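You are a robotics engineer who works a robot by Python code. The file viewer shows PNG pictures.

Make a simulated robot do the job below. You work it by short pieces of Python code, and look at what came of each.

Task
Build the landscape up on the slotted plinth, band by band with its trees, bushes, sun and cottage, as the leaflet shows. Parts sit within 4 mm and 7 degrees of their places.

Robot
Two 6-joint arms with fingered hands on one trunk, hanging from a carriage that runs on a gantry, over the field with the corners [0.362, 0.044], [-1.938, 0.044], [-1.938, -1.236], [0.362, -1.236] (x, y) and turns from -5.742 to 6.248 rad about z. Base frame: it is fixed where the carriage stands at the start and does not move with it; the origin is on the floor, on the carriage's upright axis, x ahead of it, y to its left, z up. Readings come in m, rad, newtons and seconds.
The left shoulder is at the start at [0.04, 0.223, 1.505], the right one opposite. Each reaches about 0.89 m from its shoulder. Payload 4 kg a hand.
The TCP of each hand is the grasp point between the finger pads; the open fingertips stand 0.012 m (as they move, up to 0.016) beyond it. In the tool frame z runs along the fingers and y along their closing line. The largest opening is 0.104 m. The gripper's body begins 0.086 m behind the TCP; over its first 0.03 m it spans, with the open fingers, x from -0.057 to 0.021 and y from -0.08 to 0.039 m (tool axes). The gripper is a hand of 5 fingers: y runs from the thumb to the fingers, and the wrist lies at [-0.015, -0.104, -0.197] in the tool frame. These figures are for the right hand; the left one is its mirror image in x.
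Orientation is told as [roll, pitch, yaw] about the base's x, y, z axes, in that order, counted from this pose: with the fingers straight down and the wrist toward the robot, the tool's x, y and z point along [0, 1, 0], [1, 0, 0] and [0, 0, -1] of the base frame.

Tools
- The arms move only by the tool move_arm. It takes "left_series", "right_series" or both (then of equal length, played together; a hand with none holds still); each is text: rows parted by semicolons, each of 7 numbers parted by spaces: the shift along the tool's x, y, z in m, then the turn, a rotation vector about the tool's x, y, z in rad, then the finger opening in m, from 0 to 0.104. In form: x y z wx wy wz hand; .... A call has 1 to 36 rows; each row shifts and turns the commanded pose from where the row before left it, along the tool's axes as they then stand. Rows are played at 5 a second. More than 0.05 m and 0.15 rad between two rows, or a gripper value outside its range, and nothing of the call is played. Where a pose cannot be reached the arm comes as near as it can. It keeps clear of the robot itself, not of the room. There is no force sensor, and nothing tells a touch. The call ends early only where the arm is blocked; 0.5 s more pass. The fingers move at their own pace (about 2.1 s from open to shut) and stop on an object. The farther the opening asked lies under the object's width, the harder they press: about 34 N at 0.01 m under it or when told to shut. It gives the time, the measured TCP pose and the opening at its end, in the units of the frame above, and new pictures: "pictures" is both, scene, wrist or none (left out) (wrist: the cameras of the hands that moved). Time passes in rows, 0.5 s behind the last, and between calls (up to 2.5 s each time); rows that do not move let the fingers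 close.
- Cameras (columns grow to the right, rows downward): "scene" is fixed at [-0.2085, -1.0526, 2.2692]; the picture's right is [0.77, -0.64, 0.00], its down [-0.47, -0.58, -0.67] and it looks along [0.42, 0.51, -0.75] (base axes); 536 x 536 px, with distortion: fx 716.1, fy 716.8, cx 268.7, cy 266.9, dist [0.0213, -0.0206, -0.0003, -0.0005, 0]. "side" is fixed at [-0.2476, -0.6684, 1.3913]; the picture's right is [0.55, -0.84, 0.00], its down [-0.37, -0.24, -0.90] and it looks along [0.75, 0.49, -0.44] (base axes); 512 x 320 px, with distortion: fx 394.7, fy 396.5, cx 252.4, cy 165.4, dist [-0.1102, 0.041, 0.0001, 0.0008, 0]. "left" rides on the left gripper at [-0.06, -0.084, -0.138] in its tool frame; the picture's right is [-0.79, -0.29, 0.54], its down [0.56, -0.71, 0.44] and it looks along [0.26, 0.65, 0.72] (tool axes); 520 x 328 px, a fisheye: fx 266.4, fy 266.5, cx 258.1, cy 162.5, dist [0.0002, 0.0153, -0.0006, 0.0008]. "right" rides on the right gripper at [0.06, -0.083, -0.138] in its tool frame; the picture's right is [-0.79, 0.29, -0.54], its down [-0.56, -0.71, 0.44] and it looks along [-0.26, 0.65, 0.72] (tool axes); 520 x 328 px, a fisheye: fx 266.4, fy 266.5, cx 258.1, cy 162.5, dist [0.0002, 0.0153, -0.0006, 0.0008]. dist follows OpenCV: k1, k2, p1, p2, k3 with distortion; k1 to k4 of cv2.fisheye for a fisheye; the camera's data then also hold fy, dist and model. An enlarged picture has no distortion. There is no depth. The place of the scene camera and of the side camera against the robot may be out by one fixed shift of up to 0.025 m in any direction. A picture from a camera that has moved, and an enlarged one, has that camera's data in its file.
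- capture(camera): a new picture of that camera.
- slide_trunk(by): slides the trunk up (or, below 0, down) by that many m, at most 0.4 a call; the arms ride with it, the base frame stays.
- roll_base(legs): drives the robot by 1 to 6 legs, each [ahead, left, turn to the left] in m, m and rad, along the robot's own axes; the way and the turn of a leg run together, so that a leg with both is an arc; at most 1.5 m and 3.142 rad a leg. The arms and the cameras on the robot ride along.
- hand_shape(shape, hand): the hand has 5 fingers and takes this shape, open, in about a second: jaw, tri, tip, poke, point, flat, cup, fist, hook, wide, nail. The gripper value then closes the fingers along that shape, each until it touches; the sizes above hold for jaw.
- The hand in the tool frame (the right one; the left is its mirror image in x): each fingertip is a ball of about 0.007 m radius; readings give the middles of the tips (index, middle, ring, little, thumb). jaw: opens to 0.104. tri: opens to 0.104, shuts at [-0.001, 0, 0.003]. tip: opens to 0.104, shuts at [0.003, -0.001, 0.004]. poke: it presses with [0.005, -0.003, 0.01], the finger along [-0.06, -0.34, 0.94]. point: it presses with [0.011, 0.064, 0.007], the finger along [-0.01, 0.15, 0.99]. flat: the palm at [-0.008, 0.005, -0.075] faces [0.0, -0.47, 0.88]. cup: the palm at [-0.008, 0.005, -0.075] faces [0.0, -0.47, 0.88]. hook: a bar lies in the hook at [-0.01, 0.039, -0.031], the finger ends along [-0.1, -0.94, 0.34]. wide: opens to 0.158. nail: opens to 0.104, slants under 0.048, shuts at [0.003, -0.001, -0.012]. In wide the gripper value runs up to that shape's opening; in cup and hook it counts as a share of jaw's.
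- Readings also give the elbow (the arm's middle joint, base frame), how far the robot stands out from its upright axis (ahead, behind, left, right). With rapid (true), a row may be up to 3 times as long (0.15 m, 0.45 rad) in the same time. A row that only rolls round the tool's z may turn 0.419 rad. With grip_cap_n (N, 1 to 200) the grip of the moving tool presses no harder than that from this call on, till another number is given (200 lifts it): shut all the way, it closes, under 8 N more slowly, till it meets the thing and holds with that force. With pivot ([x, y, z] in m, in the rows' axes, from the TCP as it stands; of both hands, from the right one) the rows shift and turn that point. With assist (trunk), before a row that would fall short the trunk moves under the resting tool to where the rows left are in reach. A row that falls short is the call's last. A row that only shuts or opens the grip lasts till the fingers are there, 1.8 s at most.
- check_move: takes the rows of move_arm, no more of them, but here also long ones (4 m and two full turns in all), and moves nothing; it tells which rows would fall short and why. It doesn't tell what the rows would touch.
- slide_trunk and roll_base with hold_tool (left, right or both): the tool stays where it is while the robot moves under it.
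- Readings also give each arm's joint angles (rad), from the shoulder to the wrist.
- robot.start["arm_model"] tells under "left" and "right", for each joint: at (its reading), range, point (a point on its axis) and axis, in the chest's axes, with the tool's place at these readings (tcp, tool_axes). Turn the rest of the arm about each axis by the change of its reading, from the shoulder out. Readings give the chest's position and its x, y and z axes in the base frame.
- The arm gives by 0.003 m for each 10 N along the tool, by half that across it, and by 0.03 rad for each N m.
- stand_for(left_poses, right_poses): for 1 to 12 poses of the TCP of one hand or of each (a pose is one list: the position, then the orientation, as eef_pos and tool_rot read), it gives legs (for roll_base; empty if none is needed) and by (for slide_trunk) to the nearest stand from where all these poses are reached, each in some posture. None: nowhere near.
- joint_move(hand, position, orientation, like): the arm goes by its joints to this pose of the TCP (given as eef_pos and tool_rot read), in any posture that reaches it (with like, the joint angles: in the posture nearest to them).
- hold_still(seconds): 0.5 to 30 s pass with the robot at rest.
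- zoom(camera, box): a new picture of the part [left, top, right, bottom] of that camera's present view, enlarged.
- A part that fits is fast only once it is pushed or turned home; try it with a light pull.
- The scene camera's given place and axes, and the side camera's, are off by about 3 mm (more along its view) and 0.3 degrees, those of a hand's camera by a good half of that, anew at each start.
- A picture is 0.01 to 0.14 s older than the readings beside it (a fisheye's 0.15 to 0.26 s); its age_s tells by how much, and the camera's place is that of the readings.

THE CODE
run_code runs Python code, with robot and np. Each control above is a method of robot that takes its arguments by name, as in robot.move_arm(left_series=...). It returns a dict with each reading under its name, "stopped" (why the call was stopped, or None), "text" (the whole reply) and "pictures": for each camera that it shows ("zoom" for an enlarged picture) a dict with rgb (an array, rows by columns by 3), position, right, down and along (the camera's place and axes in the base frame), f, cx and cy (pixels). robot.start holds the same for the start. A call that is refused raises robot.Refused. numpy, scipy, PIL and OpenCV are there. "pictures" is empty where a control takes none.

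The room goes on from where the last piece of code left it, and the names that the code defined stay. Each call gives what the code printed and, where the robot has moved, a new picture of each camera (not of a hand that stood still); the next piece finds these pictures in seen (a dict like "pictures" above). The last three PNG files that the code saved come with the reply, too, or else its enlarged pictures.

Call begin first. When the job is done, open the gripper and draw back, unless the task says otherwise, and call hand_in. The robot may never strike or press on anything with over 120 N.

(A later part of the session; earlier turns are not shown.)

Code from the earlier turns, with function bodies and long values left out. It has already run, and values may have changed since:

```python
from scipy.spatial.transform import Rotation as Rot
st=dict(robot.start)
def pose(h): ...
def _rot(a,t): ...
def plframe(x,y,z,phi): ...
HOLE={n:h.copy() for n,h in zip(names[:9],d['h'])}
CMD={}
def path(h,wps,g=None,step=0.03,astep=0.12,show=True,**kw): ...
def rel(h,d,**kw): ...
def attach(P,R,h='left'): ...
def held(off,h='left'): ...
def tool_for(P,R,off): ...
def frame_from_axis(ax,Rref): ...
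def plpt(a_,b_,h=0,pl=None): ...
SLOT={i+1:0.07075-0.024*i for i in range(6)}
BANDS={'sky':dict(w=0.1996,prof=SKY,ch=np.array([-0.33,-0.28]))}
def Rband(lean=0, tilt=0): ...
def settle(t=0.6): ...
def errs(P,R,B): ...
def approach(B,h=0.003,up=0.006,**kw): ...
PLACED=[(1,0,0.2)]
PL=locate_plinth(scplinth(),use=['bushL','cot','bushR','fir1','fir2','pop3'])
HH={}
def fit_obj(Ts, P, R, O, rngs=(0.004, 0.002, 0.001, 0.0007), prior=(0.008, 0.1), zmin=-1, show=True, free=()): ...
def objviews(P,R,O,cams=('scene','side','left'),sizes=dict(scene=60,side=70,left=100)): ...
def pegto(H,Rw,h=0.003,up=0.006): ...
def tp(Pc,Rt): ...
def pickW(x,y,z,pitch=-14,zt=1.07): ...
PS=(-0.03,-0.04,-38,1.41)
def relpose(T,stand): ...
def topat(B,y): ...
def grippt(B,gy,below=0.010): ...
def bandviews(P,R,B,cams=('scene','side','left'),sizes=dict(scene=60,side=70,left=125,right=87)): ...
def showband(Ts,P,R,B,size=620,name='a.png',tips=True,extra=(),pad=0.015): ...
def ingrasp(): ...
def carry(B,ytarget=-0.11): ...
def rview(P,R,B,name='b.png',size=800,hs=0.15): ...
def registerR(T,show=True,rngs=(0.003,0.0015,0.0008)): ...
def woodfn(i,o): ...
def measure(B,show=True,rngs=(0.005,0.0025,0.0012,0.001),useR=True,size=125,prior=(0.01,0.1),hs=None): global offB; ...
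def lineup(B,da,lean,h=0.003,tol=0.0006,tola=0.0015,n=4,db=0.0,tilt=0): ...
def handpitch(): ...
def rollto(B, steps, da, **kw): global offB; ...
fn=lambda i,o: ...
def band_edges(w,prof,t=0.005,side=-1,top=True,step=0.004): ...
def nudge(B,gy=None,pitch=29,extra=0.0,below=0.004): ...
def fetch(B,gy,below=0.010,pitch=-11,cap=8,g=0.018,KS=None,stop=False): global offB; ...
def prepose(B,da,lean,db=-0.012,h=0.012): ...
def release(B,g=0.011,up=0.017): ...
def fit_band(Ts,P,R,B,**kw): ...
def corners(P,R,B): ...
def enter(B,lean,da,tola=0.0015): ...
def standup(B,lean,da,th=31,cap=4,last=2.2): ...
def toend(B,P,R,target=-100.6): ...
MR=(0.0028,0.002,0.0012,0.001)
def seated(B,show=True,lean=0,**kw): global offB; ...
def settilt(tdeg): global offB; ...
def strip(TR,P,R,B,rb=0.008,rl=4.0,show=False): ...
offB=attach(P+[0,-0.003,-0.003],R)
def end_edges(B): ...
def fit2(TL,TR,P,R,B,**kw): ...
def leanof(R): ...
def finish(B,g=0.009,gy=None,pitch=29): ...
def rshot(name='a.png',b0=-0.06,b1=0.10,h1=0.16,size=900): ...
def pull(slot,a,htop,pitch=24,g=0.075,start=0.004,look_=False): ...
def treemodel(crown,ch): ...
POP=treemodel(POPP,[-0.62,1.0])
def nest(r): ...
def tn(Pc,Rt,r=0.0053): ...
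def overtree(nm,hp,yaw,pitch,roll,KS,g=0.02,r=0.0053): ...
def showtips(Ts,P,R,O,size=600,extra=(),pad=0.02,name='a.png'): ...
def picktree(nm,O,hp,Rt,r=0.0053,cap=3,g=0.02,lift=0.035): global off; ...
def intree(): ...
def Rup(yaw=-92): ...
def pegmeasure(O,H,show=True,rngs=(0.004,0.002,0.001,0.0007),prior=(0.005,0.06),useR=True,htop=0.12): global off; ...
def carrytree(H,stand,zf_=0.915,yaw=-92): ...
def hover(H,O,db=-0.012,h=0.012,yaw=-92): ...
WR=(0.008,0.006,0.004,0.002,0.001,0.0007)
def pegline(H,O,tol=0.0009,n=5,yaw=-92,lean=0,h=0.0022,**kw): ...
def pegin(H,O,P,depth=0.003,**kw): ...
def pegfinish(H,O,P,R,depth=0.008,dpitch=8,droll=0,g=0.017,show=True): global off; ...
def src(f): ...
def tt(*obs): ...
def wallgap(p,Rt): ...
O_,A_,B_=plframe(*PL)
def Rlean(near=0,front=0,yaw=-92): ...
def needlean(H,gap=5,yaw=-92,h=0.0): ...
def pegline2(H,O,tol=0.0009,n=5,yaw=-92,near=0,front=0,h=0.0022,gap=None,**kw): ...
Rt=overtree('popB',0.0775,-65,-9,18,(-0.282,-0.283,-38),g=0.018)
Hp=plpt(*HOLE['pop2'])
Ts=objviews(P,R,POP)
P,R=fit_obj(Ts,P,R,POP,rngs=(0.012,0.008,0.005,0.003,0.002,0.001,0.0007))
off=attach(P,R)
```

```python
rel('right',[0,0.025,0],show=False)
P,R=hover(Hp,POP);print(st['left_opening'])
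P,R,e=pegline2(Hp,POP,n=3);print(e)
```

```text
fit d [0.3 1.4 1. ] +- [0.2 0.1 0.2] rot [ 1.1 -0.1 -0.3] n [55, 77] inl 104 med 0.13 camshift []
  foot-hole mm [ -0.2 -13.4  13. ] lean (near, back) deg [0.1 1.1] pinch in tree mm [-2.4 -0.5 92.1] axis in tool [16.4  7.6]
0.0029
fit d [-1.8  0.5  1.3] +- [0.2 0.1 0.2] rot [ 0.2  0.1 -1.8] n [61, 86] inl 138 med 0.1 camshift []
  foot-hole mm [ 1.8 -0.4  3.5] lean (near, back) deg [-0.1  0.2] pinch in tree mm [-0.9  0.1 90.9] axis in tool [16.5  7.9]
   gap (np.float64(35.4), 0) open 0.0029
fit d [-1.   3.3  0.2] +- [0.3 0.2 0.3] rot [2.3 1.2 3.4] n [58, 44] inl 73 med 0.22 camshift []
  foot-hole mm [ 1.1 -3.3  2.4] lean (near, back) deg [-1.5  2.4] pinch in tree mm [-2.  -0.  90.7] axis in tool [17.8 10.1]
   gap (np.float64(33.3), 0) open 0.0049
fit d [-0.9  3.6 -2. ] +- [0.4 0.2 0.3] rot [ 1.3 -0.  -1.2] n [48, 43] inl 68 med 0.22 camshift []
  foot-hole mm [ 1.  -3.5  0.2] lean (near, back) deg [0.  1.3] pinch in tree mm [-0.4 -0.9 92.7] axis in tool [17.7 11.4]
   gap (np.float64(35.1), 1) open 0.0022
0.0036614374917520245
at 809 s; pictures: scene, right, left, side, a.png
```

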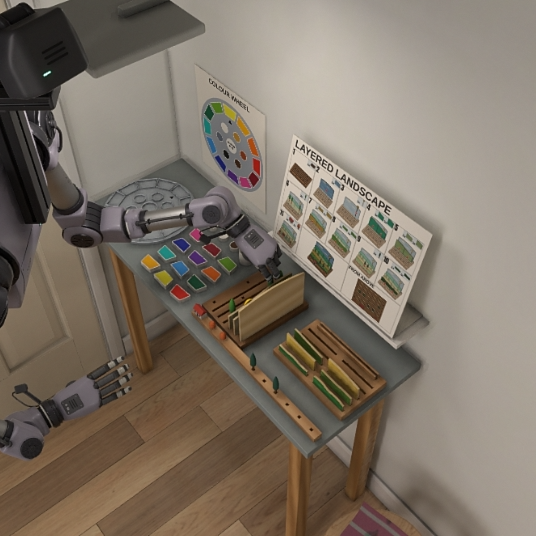

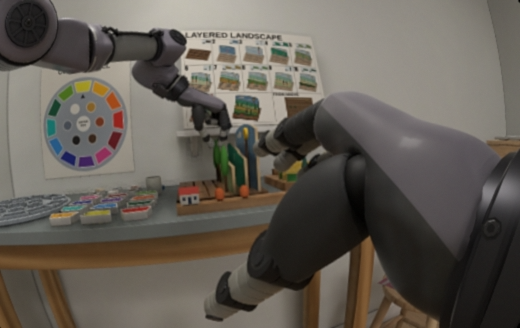

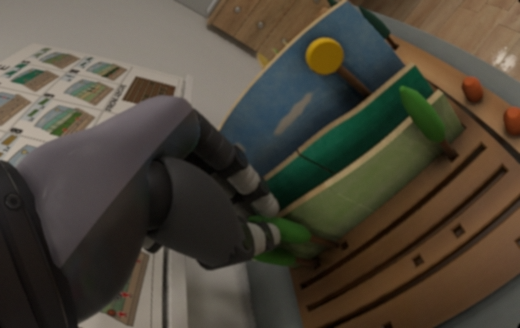

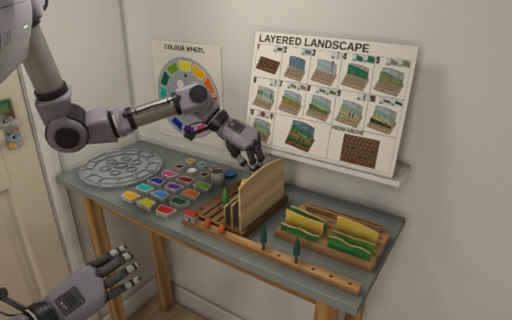

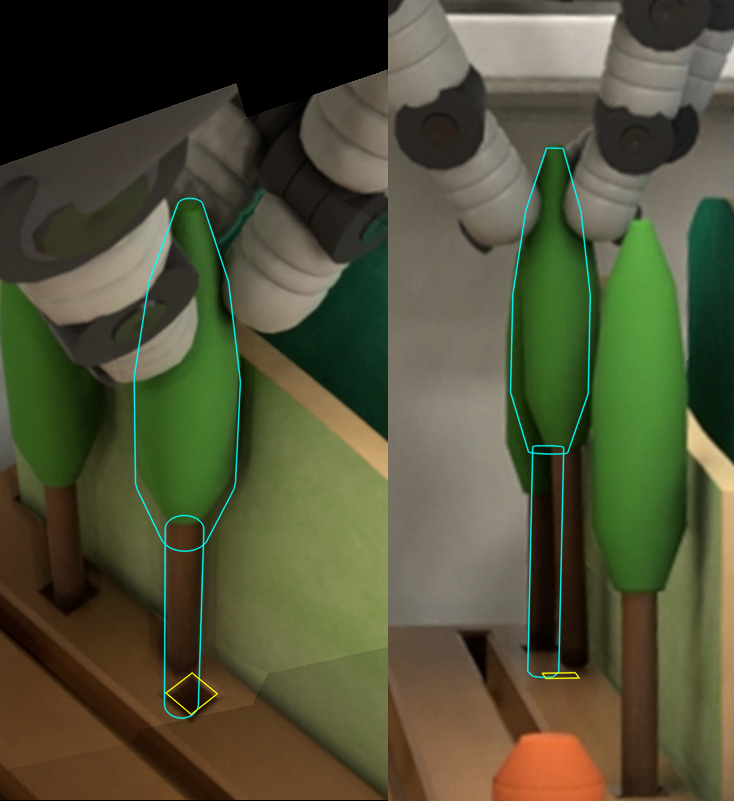

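```python
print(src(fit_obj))
P0,R0x=held(off)
R1=_rot(A_,np.radians(3))@R0x;c=P0+R0x[:,2]*0.092;P1=Hp+B_*0.002-A_*0.003+[0,0,0.002];z=c-P1;z/=np.linalg.norm(z)
off=attach(P1,frame_from_axis(z,R0x))
P,R=pegmeasure(POP,Hp,rngs=(0.002,0.0015,0.001,0.0007),prior=(0.008,0.1));print(st['left_fingertips'])
```

```text
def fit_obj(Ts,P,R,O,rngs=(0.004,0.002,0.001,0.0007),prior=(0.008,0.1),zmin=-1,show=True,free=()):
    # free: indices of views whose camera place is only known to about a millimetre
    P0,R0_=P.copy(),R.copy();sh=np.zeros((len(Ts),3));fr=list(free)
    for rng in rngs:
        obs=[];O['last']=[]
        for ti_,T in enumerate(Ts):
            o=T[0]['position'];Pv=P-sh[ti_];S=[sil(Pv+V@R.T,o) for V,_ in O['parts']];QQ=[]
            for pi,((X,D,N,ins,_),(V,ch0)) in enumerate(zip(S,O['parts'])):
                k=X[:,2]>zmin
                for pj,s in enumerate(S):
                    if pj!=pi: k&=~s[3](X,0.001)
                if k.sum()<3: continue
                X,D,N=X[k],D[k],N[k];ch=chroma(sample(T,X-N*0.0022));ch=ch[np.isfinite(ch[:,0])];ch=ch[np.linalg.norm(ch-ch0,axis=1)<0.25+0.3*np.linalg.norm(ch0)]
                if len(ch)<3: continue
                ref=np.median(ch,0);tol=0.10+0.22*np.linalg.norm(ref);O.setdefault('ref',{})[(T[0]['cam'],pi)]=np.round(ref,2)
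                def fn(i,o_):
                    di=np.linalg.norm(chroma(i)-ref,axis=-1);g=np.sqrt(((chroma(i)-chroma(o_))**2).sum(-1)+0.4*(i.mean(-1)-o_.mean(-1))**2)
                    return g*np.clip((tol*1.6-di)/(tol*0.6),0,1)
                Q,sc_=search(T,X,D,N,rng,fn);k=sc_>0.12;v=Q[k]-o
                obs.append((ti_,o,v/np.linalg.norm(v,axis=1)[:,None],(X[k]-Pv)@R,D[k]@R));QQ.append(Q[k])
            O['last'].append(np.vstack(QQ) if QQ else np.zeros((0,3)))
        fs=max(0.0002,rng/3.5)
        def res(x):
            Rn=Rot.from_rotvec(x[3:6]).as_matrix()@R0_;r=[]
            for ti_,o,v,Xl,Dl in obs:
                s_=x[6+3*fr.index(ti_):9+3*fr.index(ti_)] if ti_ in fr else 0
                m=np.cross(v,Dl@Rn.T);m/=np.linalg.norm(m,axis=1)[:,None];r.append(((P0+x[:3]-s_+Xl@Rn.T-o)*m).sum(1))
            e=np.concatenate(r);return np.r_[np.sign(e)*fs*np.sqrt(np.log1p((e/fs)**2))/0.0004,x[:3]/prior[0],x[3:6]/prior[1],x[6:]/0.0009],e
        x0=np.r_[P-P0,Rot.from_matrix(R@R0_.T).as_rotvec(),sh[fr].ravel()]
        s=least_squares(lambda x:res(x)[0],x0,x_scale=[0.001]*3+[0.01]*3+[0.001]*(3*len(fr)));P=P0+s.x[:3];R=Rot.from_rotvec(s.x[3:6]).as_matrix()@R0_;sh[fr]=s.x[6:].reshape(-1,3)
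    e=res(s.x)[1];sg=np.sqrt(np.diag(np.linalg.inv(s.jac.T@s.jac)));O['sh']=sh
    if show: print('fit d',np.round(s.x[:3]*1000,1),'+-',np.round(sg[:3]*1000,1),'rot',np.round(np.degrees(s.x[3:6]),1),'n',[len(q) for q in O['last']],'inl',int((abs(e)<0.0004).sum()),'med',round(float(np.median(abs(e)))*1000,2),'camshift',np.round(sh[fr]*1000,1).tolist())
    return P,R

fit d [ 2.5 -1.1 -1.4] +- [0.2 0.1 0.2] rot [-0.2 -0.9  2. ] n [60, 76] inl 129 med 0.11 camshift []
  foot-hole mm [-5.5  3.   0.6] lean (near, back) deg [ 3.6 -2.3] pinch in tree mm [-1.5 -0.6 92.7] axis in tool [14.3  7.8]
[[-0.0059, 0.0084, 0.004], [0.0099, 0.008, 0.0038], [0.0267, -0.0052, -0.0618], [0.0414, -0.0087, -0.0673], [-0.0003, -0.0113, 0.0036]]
at 809 s; pictures: a.png
```

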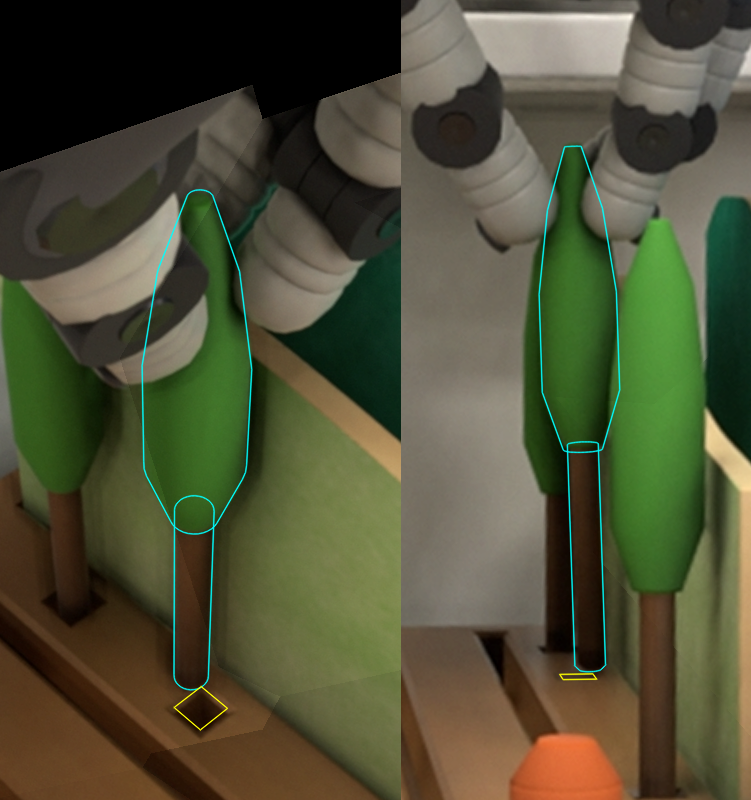

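```python
NR=(0.002,0.0015,0.001,0.0007)
pegto(Hp,Rlean(),h=0.003,up=0.003);P,R=pegmeasure(POP,Hp,rngs=NR,prior=(0.008,0.1));print(st['left_opening'])
```

```text
fit d [3.  1.4 1.5] +- [0.2 0.1 0.2] rot [ 0.6 -1.9  0.4] n [60, 71] inl 122 med 0.08 camshift []
  foot-hole mm [-2.9 -1.5  4.5] lean (near, back) deg [1.9 0.7] pinch in tree mm [-1.3 -0.9 91.3] axis in tool [12.4  8.5]
0.0021
at 811 s; pictures: scene, left, side, a.png
```

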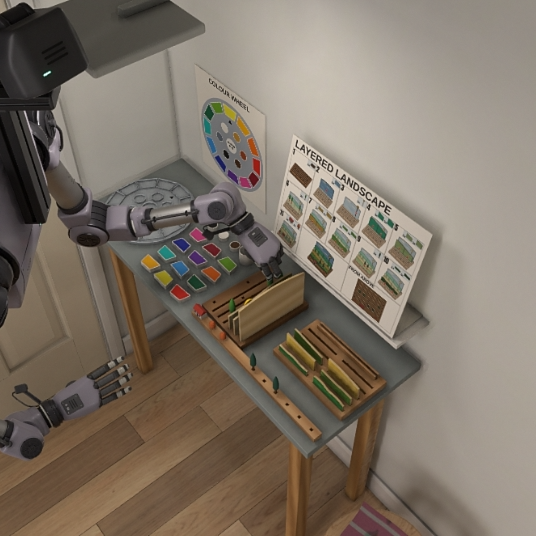

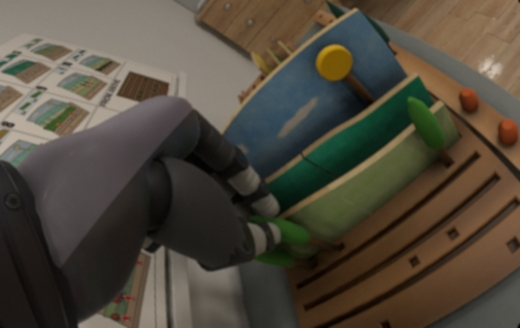

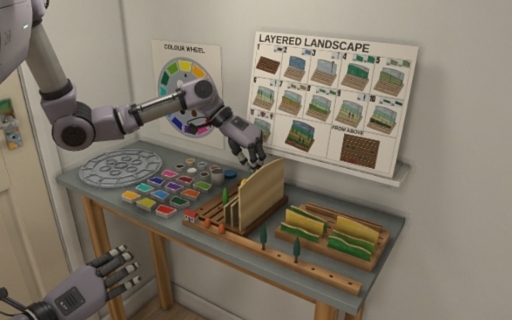

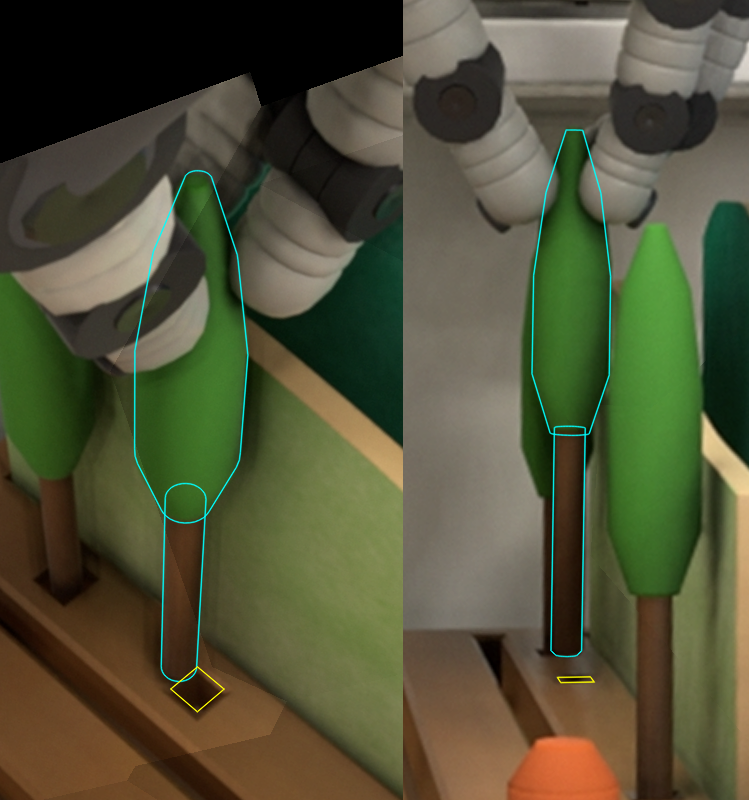

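```python
def pegshift(H,O,P,h=0.002,rngs=NR,k=1.0):
    d=(H+[0,0,h]-P)*k;p=CMD['left'][0];path('left',[(p+[d[0],d[1],max(0,d[2])+0.001],None,None,0.003),(p+d,None,None,0.003)],show=False);settle(0.5)
    P,R=pegmeasure(O,H,rngs=rngs,prior=(0.008,0.1));print('  open',st['left_opening']);return P,R
P,R=pegshift(Hp,POP,P)
```

```text
fit d [ 0.1 -0.1 -0.3] +- [0.2 0.1 0.2] rot [-0.2 -0.4 -2.7] n [58, 83] inl 130 med 0.1 camshift []
  foot-hole mm [-0.1  0.1  1.7] lean (near, back) deg [2.3 0.4] pinch in tree mm [-0.6 -1.  91.6] axis in tool [12.   8.2]
  open 0.0021
at 813 s; pictures: scene, side, a.png
```

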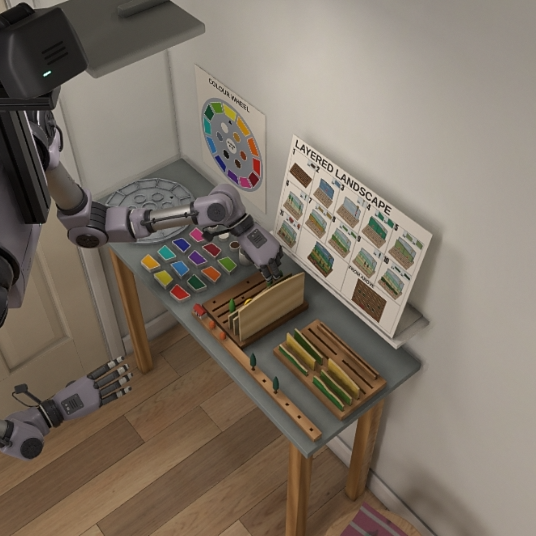

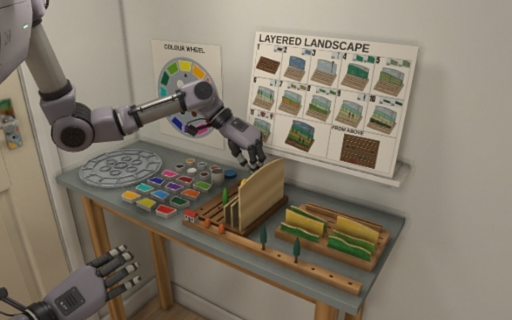

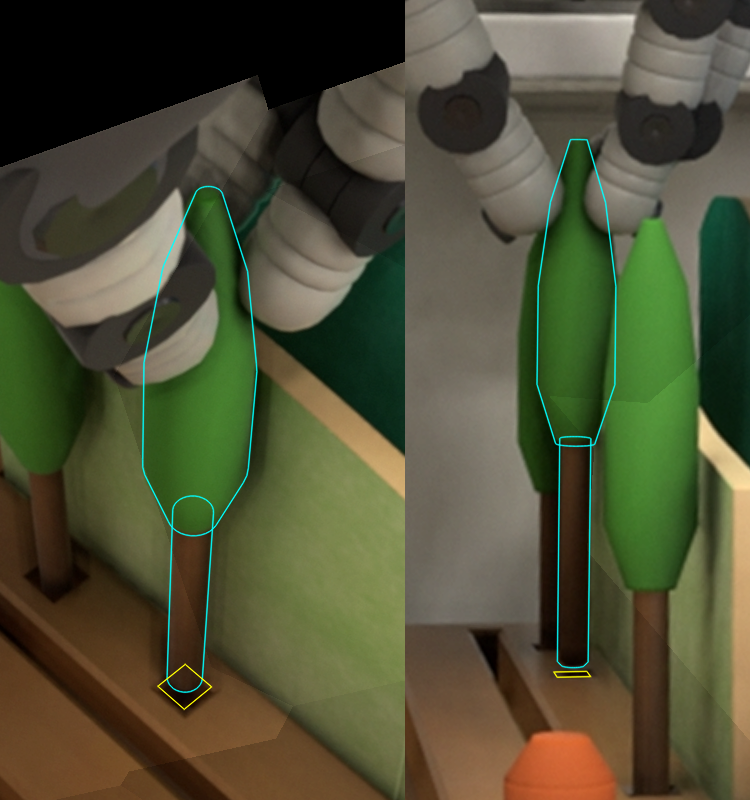

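```python
WR0=WR;WR=(0.002,0.002,0.002,0.0015,0.001,0.0007)
try:
    P,R=pegin(Hp,POP,P,0.0035)
    assert P[2]-Hp[2]<-0.002 and np.linalg.norm((P-Hp)[:2])<0.0015
    P,R=pegfinish(Hp,POP,P,R,depth=0.0085,dpitch=6,droll=0,g=0.015)
finally: WR=WR0
```

```text
fit d [ 0.2  0.1 -0.8] +- [0.3 0.1 0.3] rot [0.2 0.6 2.7] n [53, 72] inl 118 med 0.1 camshift []
  foot-hole mm [-0.2 -0.  -4.3] lean (near, back) deg [1.7 0.7] pinch in tree mm [-1.8 -1.1 92.3] axis in tool [12.6  8.5]
fit d [0.2 0.1 0.2] +- [0.3 0.2 0.2] rot [ 0.4 -0.9 -0.9] n [56, 68] inl 114 med 0.1 camshift []
  foot-hole mm [-0.2 -0.1 -8.4] lean (near, back) deg [0.9 0.4] pinch in tree mm [-1.3 -0.6 92. ] axis in tool [13.1 14.2]
fit d [0.1 0.3 0.5] +- [0.3 0.2 0.2] rot [ 0.1 -0.3 -0.6] n [58, 74] inl 116 med 0.15 camshift []
  foot-hole mm [ -0.1  -0.3 -11.5] lean (near, back) deg [0.3 0.1] pinch in tree mm [  0.6  18.8 144.4] axis in tool [13.8 14. ]
at 820 s; pictures: scene, left, side, a.png, b.png
```

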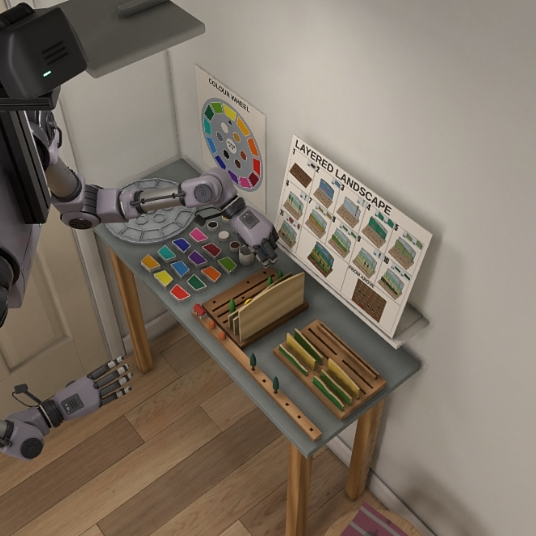

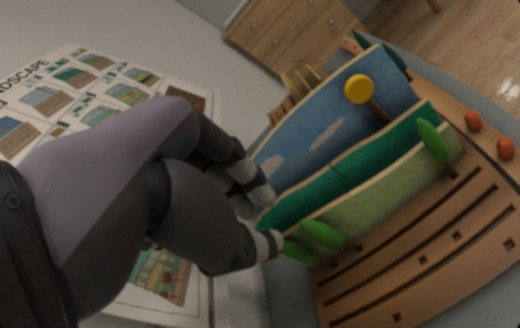

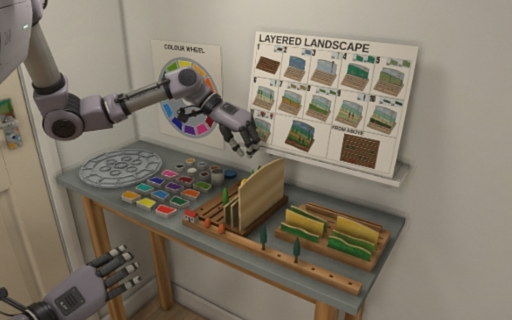

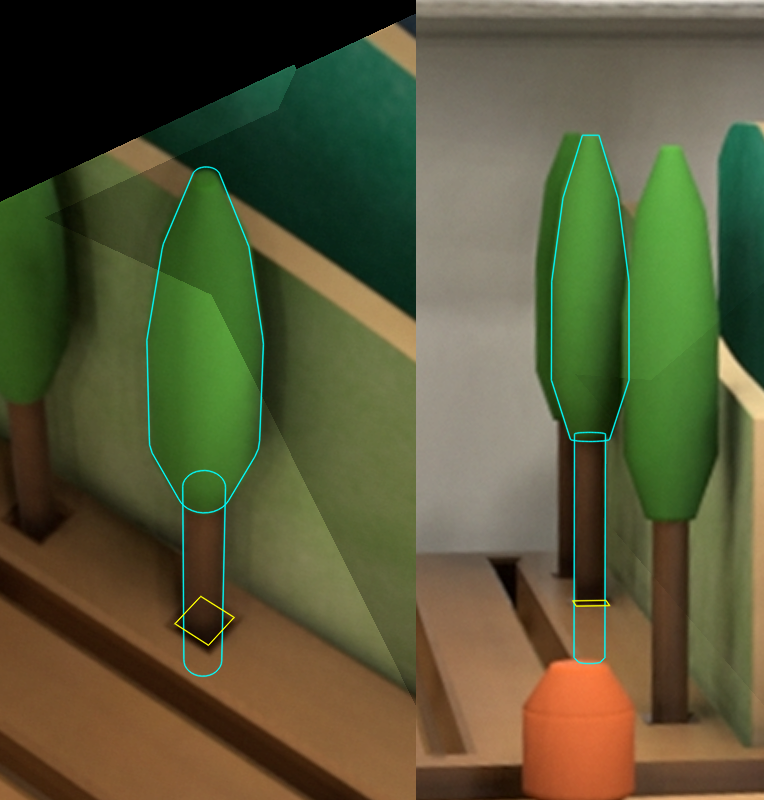

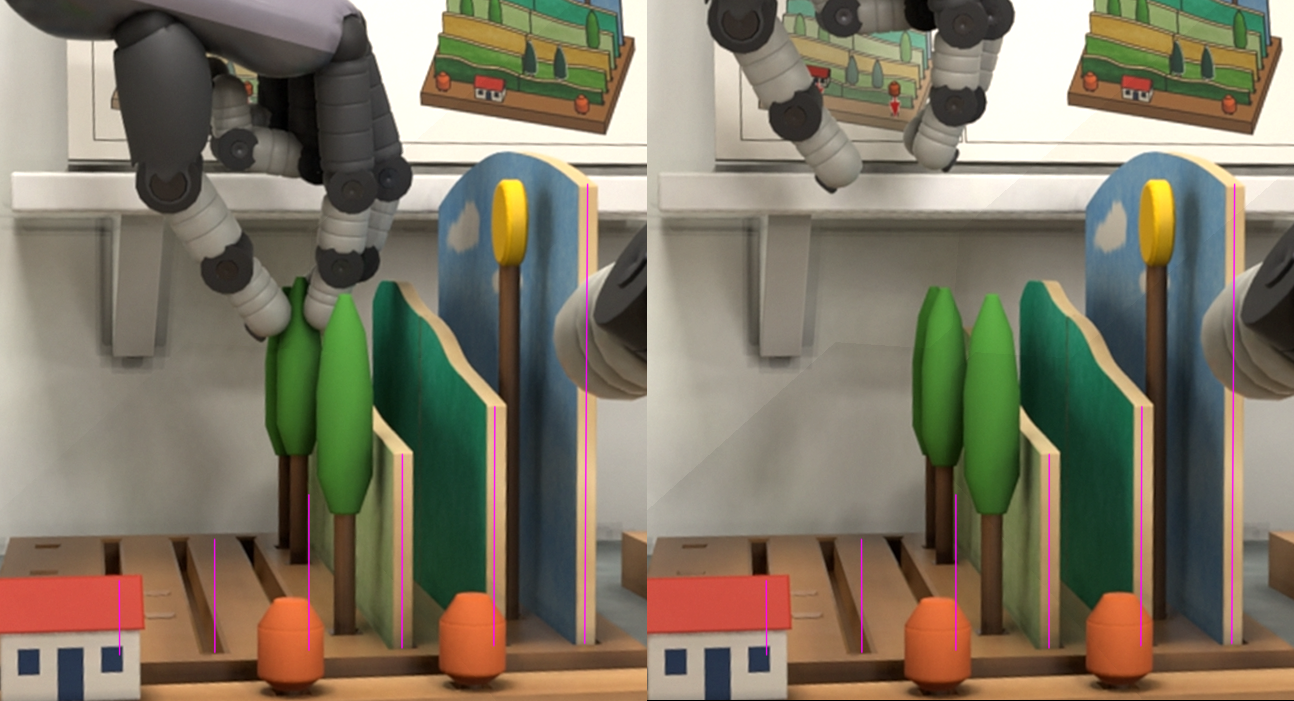

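```python
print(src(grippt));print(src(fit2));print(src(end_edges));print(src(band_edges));print(PLACED,MR)
rel('right',[0,-0.06,0],show=False)
B=BANDS['yelL'];P,R=fetch(B,-0.024,below=0.010);print(B['KS'])
```

```text
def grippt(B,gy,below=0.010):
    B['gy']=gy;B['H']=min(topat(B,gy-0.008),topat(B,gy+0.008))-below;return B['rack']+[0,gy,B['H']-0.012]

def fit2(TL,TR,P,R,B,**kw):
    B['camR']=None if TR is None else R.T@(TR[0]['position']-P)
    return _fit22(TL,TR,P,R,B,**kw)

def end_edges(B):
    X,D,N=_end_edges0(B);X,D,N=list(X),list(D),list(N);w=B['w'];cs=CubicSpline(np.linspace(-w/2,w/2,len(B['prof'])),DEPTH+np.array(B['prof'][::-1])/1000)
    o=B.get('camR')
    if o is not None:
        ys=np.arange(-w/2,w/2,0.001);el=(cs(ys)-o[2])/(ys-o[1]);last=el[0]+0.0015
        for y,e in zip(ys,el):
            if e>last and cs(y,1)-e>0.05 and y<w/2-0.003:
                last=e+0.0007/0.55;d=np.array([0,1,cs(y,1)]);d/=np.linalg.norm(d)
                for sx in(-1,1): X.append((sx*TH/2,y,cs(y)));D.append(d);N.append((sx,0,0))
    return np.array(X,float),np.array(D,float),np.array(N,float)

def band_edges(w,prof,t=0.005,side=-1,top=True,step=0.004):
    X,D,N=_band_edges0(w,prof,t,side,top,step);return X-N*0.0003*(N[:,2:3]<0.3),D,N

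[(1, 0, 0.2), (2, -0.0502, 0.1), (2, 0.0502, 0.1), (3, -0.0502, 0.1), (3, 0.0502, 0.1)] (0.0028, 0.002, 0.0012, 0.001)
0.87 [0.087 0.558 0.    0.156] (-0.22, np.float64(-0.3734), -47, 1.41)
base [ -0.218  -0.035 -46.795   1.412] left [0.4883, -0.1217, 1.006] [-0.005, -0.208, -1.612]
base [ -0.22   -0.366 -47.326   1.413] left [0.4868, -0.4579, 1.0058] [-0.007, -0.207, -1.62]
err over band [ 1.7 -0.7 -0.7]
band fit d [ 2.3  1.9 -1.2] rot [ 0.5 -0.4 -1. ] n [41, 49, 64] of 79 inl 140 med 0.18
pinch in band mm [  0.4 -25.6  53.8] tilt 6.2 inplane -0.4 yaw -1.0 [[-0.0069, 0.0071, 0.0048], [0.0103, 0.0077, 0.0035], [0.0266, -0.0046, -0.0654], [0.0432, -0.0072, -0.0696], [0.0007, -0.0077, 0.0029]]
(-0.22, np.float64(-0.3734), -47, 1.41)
at 840 s; pictures: scene, right, left, side, a.png
```

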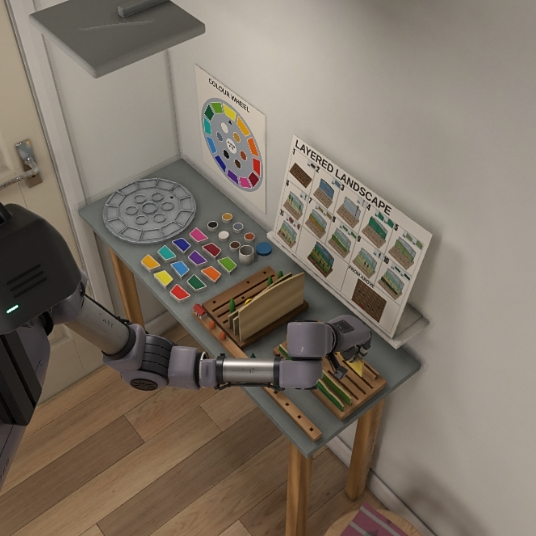

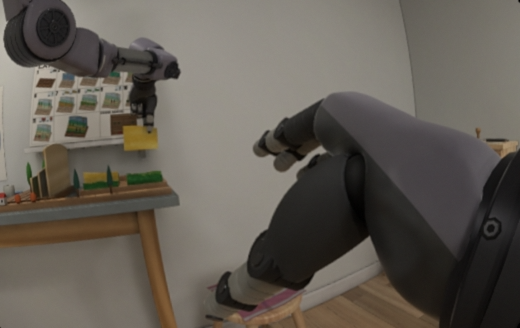

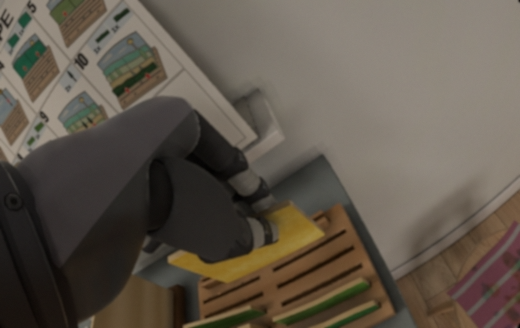

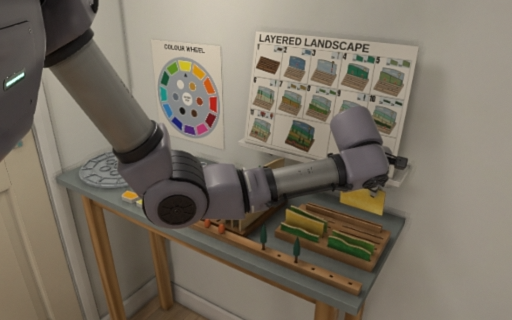

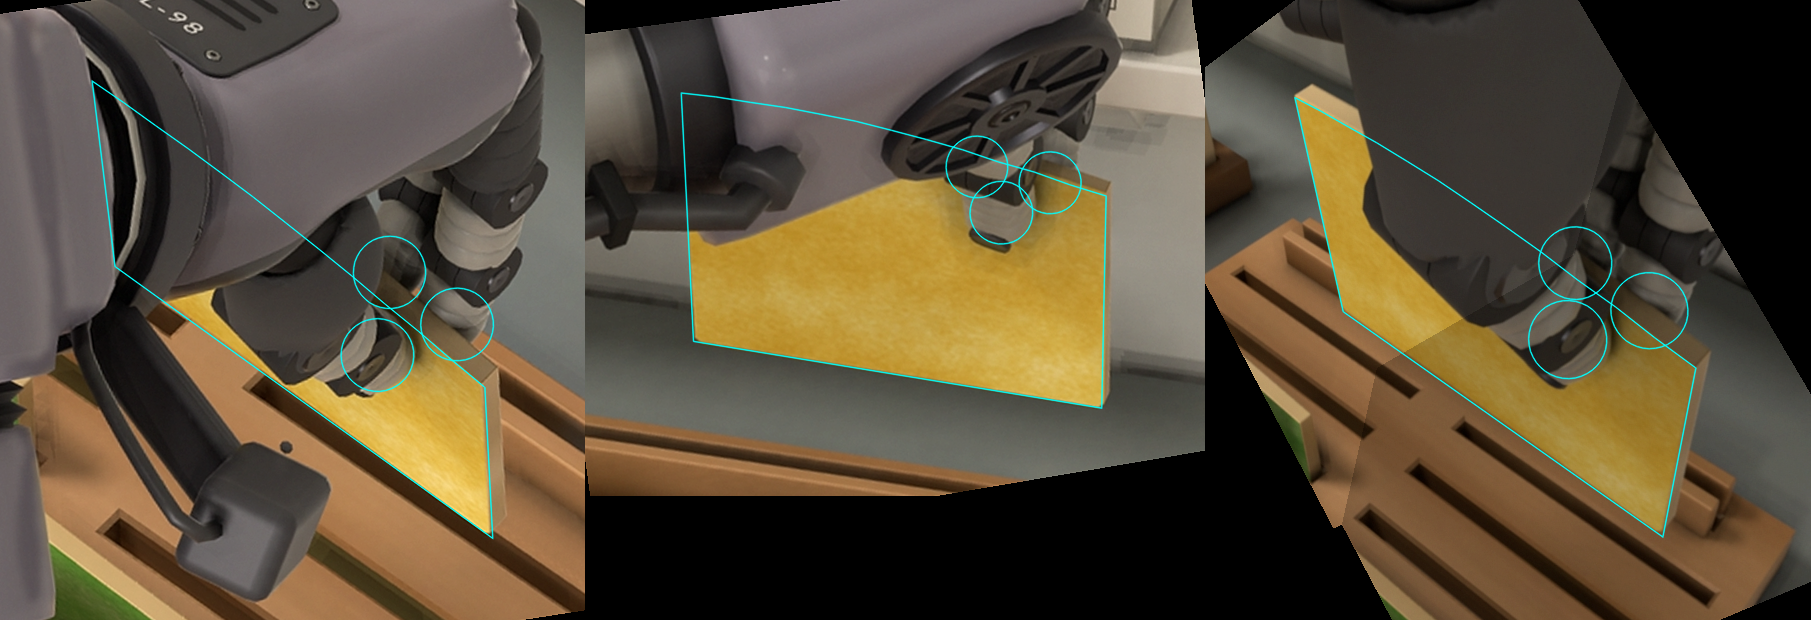

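```python
carry(B);settilt(7);P,R=prepose(B,0.026,10)
```

```text
left at [ 0.4685 -0.4552  1.0286] meas-cmd [0.5 0.6 0.9] [-0.02  0.28  0.22] open 0.0
base [ -0.223  -0.021 -47.497   1.412] left [0.4669, -0.1132, 1.029] [-0.004, -0.175, -1.604]
base [ -0.03   -0.042 -38.304   1.411] left [0.465, -0.1164, 0.9886] [-0.004, -0.177, -1.604]
fit2 d [-3.1 -0.2 -2. ] rot [ 0.1  2.6 -0.6] n [64, 70] med 0.09 0.18 
  lower corners (a, b-slot, h) mm: far [-70.8  -9.2   8.1] near [ 28.5 -10.1  12.7] lean 12.8 tilt -2.6
   pinch in band mm [  1.  -25.2  54.7] tilt 4.3 inplane 2.3 yaw -1.0 hand pitch 16.8
at 856 s; pictures: scene, right, left, side, a.png
```

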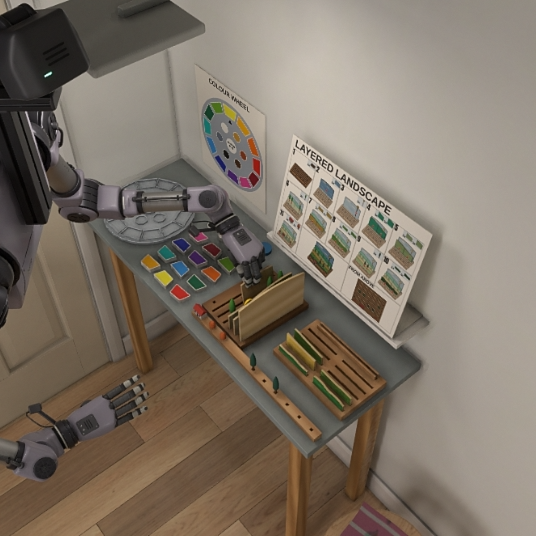

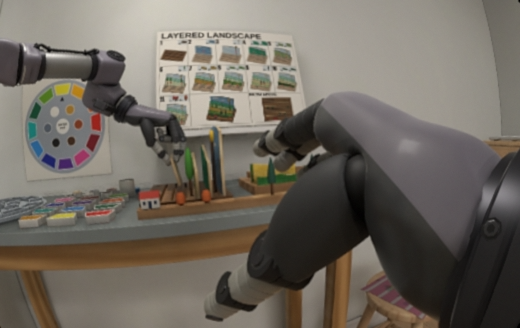

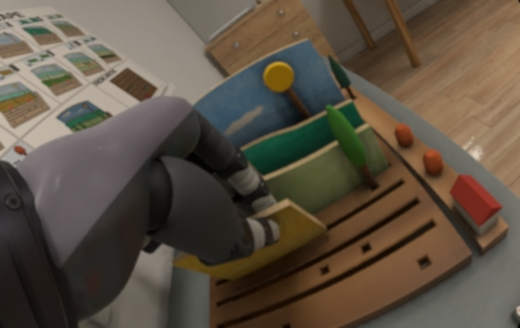

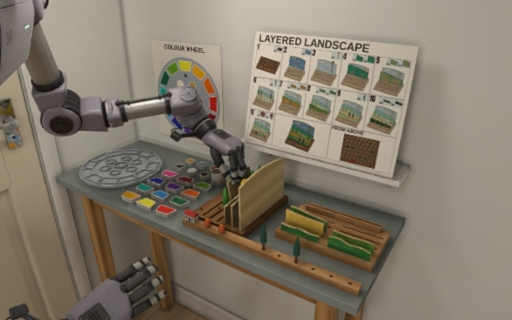

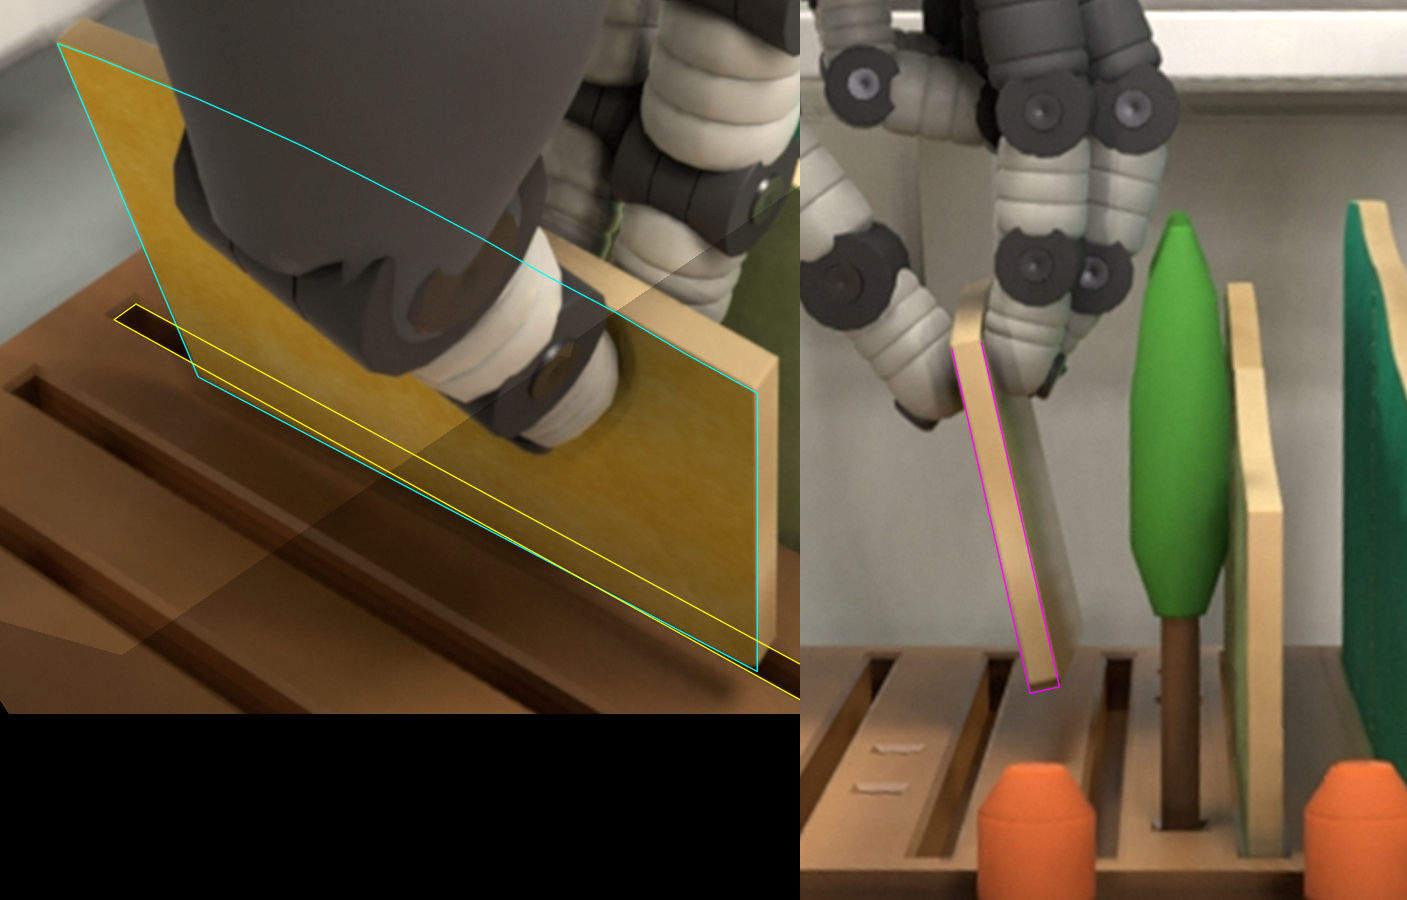

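```python
P,R=enter(B,9.5,0.026,tola=0.003)
```

```text
fit2 d [-0.2 -0.1  0.1] rot [ 0.4  0.7 -0.9] n [64, 76] med 0.11 0.18 
  lower corners (a, b-slot, h) mm: far [-71.8   0.1   3.4] near [27.7 -1.5  4.5] lean 9.9 tilt -0.7
   pinch in band mm [  2.4 -25.8  54.3] tilt 3.9 inplane 3.1 yaw -1.7 hand pitch 13.8
fit2 d [-0.4  1.3 -0.9] rot [ 0.6 -0.1  1. ] n [64, 68] med 0.09 0.2 
  lower corners (a, b-slot, h) mm: far [-73.5  -0.5   2.5] near [25.9  1.3  2.3] lean 9.7 tilt 0.1
   pinch in band mm [  1.9 -25.2  55. ] tilt 3.7 inplane 2.9 yaw -0.7 hand pitch 13.3
fit2 d [-0.1  0.4 -0.6] rot [ 0.5 -0.1  0.1] n [64, 74] med 0.12 0.2 
  lower corners (a, b-slot, h) mm: far [-73.9   1.    2.7] near [25.6  1.1  2.6] lean 9.8 tilt 0.0
   pinch in band mm [  1.1 -25.   55.6] tilt 3.5 inplane 2.8 yaw -0.6 hand pitch 13.3
fit2 d [-0.3  0.4  0.4] rot [ 0.8  0.2 -0.7] n [64, 77] med 0.11 0.18 
  lower corners (a, b-slot, h) mm: far [-73.6   0.    3.1] near [25.8 -1.2  3.5] lean 8.7 tilt -0.2
   pinch in band mm [  1.2 -25.   55. ] tilt 4.2 inplane 3.1 yaw -1.3 hand pitch 12.9
fit2 d [ 0.6  2.5 -0.1] rot [ 1.4 -0.4  1.5] n [65, 70] med 0.09 0.22 
  lower corners (a, b-slot, h) mm: far [-74.5  -1.6   3.6] near [25.  1.  3.] lean 10.5 tilt 0.3
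   pinch in band mm [  1.8 -25.   54.9] tilt 3.2 inplane 2.5 yaw 0.1 hand pitch 13.8
fit2 d [-0.   0.   0.3] rot [ 0.5 -0.1 -0.7] n [65, 74] med 0.11 0.2 
  lower corners (a, b-slot, h) mm: far [-73.9   1.8   3.5] near [25.6  0.5  3.4] lean 9.8 tilt 0.1
   pinch in band mm [  1.2 -25.   54.6] tilt 2.9 inplane 2.6 yaw -0.6 hand pitch 12.8
Traceback (most recent call last):
  File "code233", line 1, in <module>
    P,R=enter(B,9.5,0.026,tola=0.003)
        ~~~~~^^^^^^^^^^^^^^^^^^^^^^^^
  File "code189", line 6, in enter
    P,R=lineup(B,da,lean,tola=tola,n=5);e=errs(P,R,B);assert max(abs(e[1]),abs(e[2]))<0.001 and abs(e[0]-da)<tola*1.4,'not lined up'
                                                             ^^^^^^^^^^^^^^^^^^^^^^^^^^^^^^^^^^^^^^^^^^^^^^^^^^^^^^^^
AssertionError: not lined up
at 868 s; pictures: scene, left, side, a.png
```

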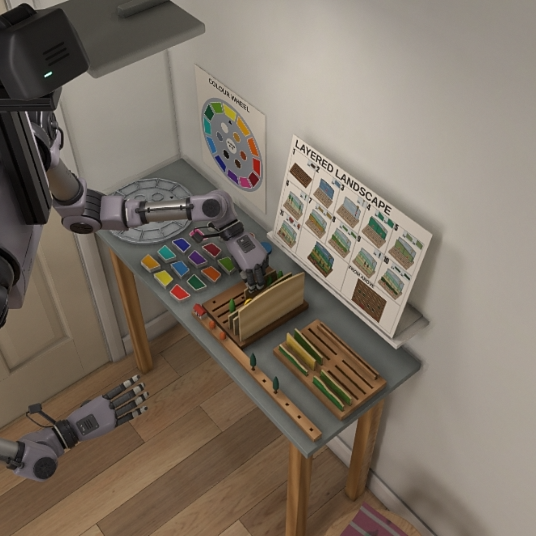

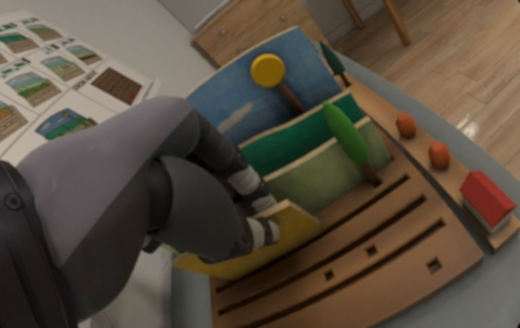

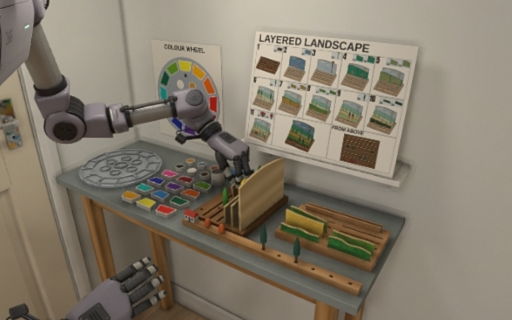

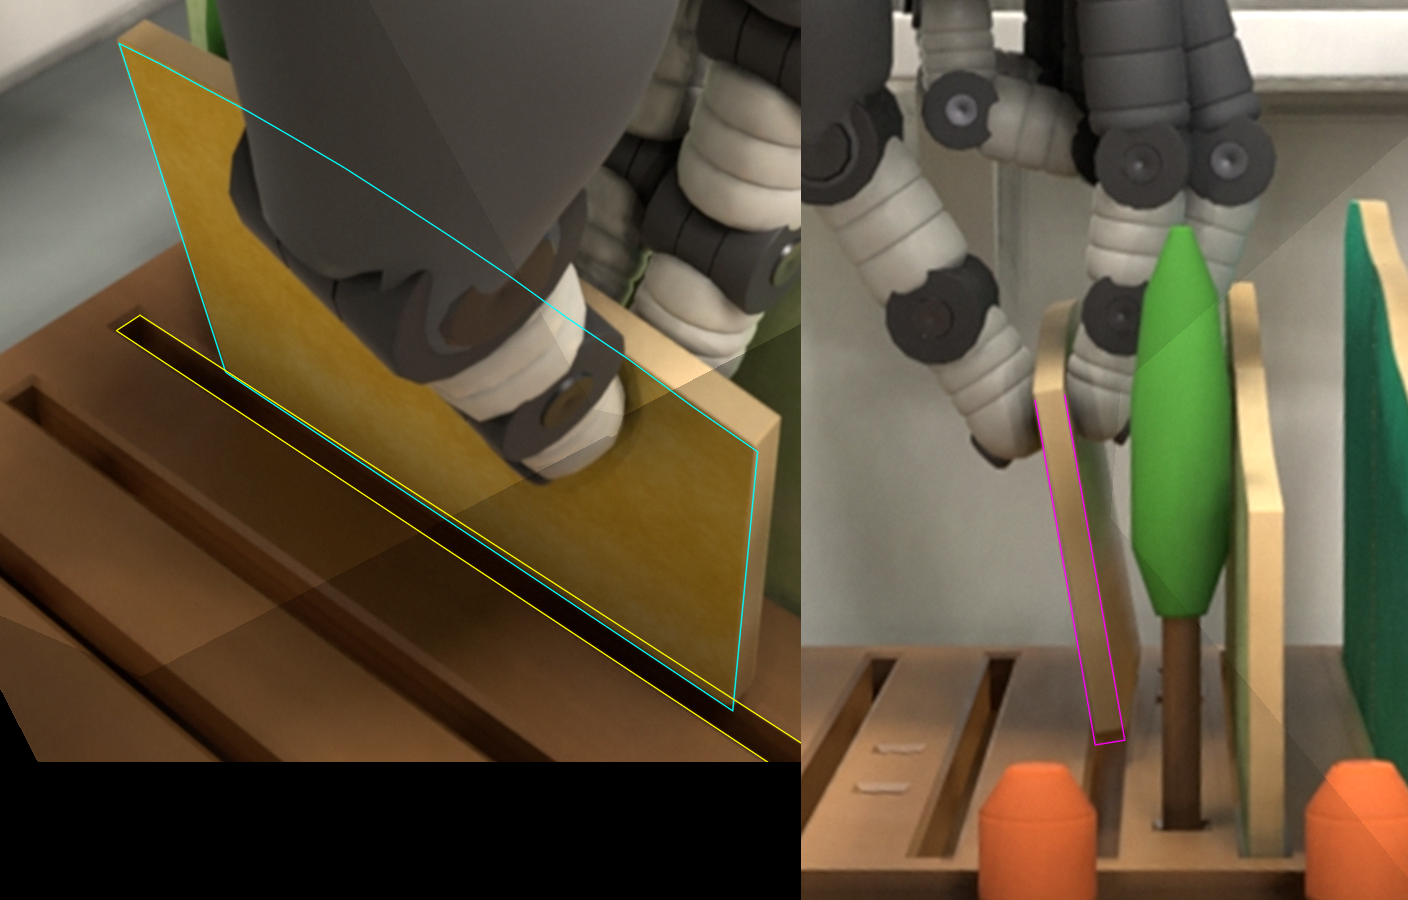

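```python
def lineup(B,da,lean,h=0.003,tol=0.0007,tola=0.0015,n=4,db=0.0,tilt=0,P=None,R=None):
    O_,A_,B_=plframe(*PL)
    for i in range(n):
        P,R=held(offB);Rw=Rband(lean,tilt);rv=Rot.from_matrix(Rw@R.T).as_rotvec()
        if np.linalg.norm(rv)<np.radians(2.0):
            rv=np.r_[(rv@B_)*B_[:2]*0.6,rv[2]*0.55];Rw=Rot.from_rotvec(rv).as_matrix()@R
        t=tool_for(plpt(B['a']+da,SLOT[B['slot']]+db,h),Rw,offB)
        path('left',[(t[0]+[0,0,0.002],t[1],None,0.004),(t[0],t[1],None,0.003)],astep=0.04,show=False);settle()
        P,R=measure(B,rngs=(0.004,0.002,0.0012,0.001));e=errs(P,R,B)
        if max(abs(e[1]-db),abs(e[2]-db))<tol and abs(e[0]-da)<tola and abs(np.degrees(np.arcsin(R[2,1]))-tilt)<0.6: break
    return P,R
def goin(B,lean,da,P,R,h=-0.0035):
    # straight down along the slot's middle, no more turning
    O_,A_,B_=plframe(*PL);e=errs(P,R,B);rel('left',-B_*(e[1]+e[2])/2*0.7+[0,0,PL[2]+h-P[2]],step=0.002,show=False);settle();P,R=measure(B,rngs=MR);Lc,Rc=corners(P,R,B)
    assert max(Lc[2],Rc[2])<-1.6 and max(abs(Lc[1]),abs(Rc[1]))<1.8,'not in the slot';return P,R
def enter(B,lean,da,tola=0.0015,first=True):
    if first: approach(B,h=0.004,da=da+0.002,lean=lean);measure(B,rngs=MR,show=False)
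    P,R=lineup(B,da,lean,tola=tola,n=5);e=errs(P,R,B);assert max(abs(e[1]),abs(e[2]))<0.001 and abs(e[0]-da)<tola*1.4,'not lined up'
    return goin(B,lean,da,P,R)
P,R=enter(B,9.5,0.026,tola=0.003,first=False)
```

```text
fit2 d [-0.5  0.4 -0.8] rot [ 0.  -0.   0.1] n [65, 75] med 0.12 0.17 
  lower corners (a, b-slot, h) mm: far [-73.4   0.3   2.4] near [26.1 -0.   2.3] lean 9.8 tilt 0.1
   pinch in band mm [  1.1 -24.4  55.3] tilt 2.9 inplane 2.5 yaw -0.5 hand pitch 12.7
fit2 d [0.2 0.2 0.8] rot [-0.6 -0.2  0.2] n [39, 71] med 0.06 0.08 
  lower corners (a, b-slot, h) mm: far [-73.6   0.3  -2.4] near [25.9  0.3 -2.9] lean 10.3 tilt 0.3
   pinch in band mm [  1.2 -24.4  54.6] tilt 2.4 inplane 2.3 yaw -0.3 hand pitch 12.7
at 871 s; pictures: scene, left, side, a.png
```

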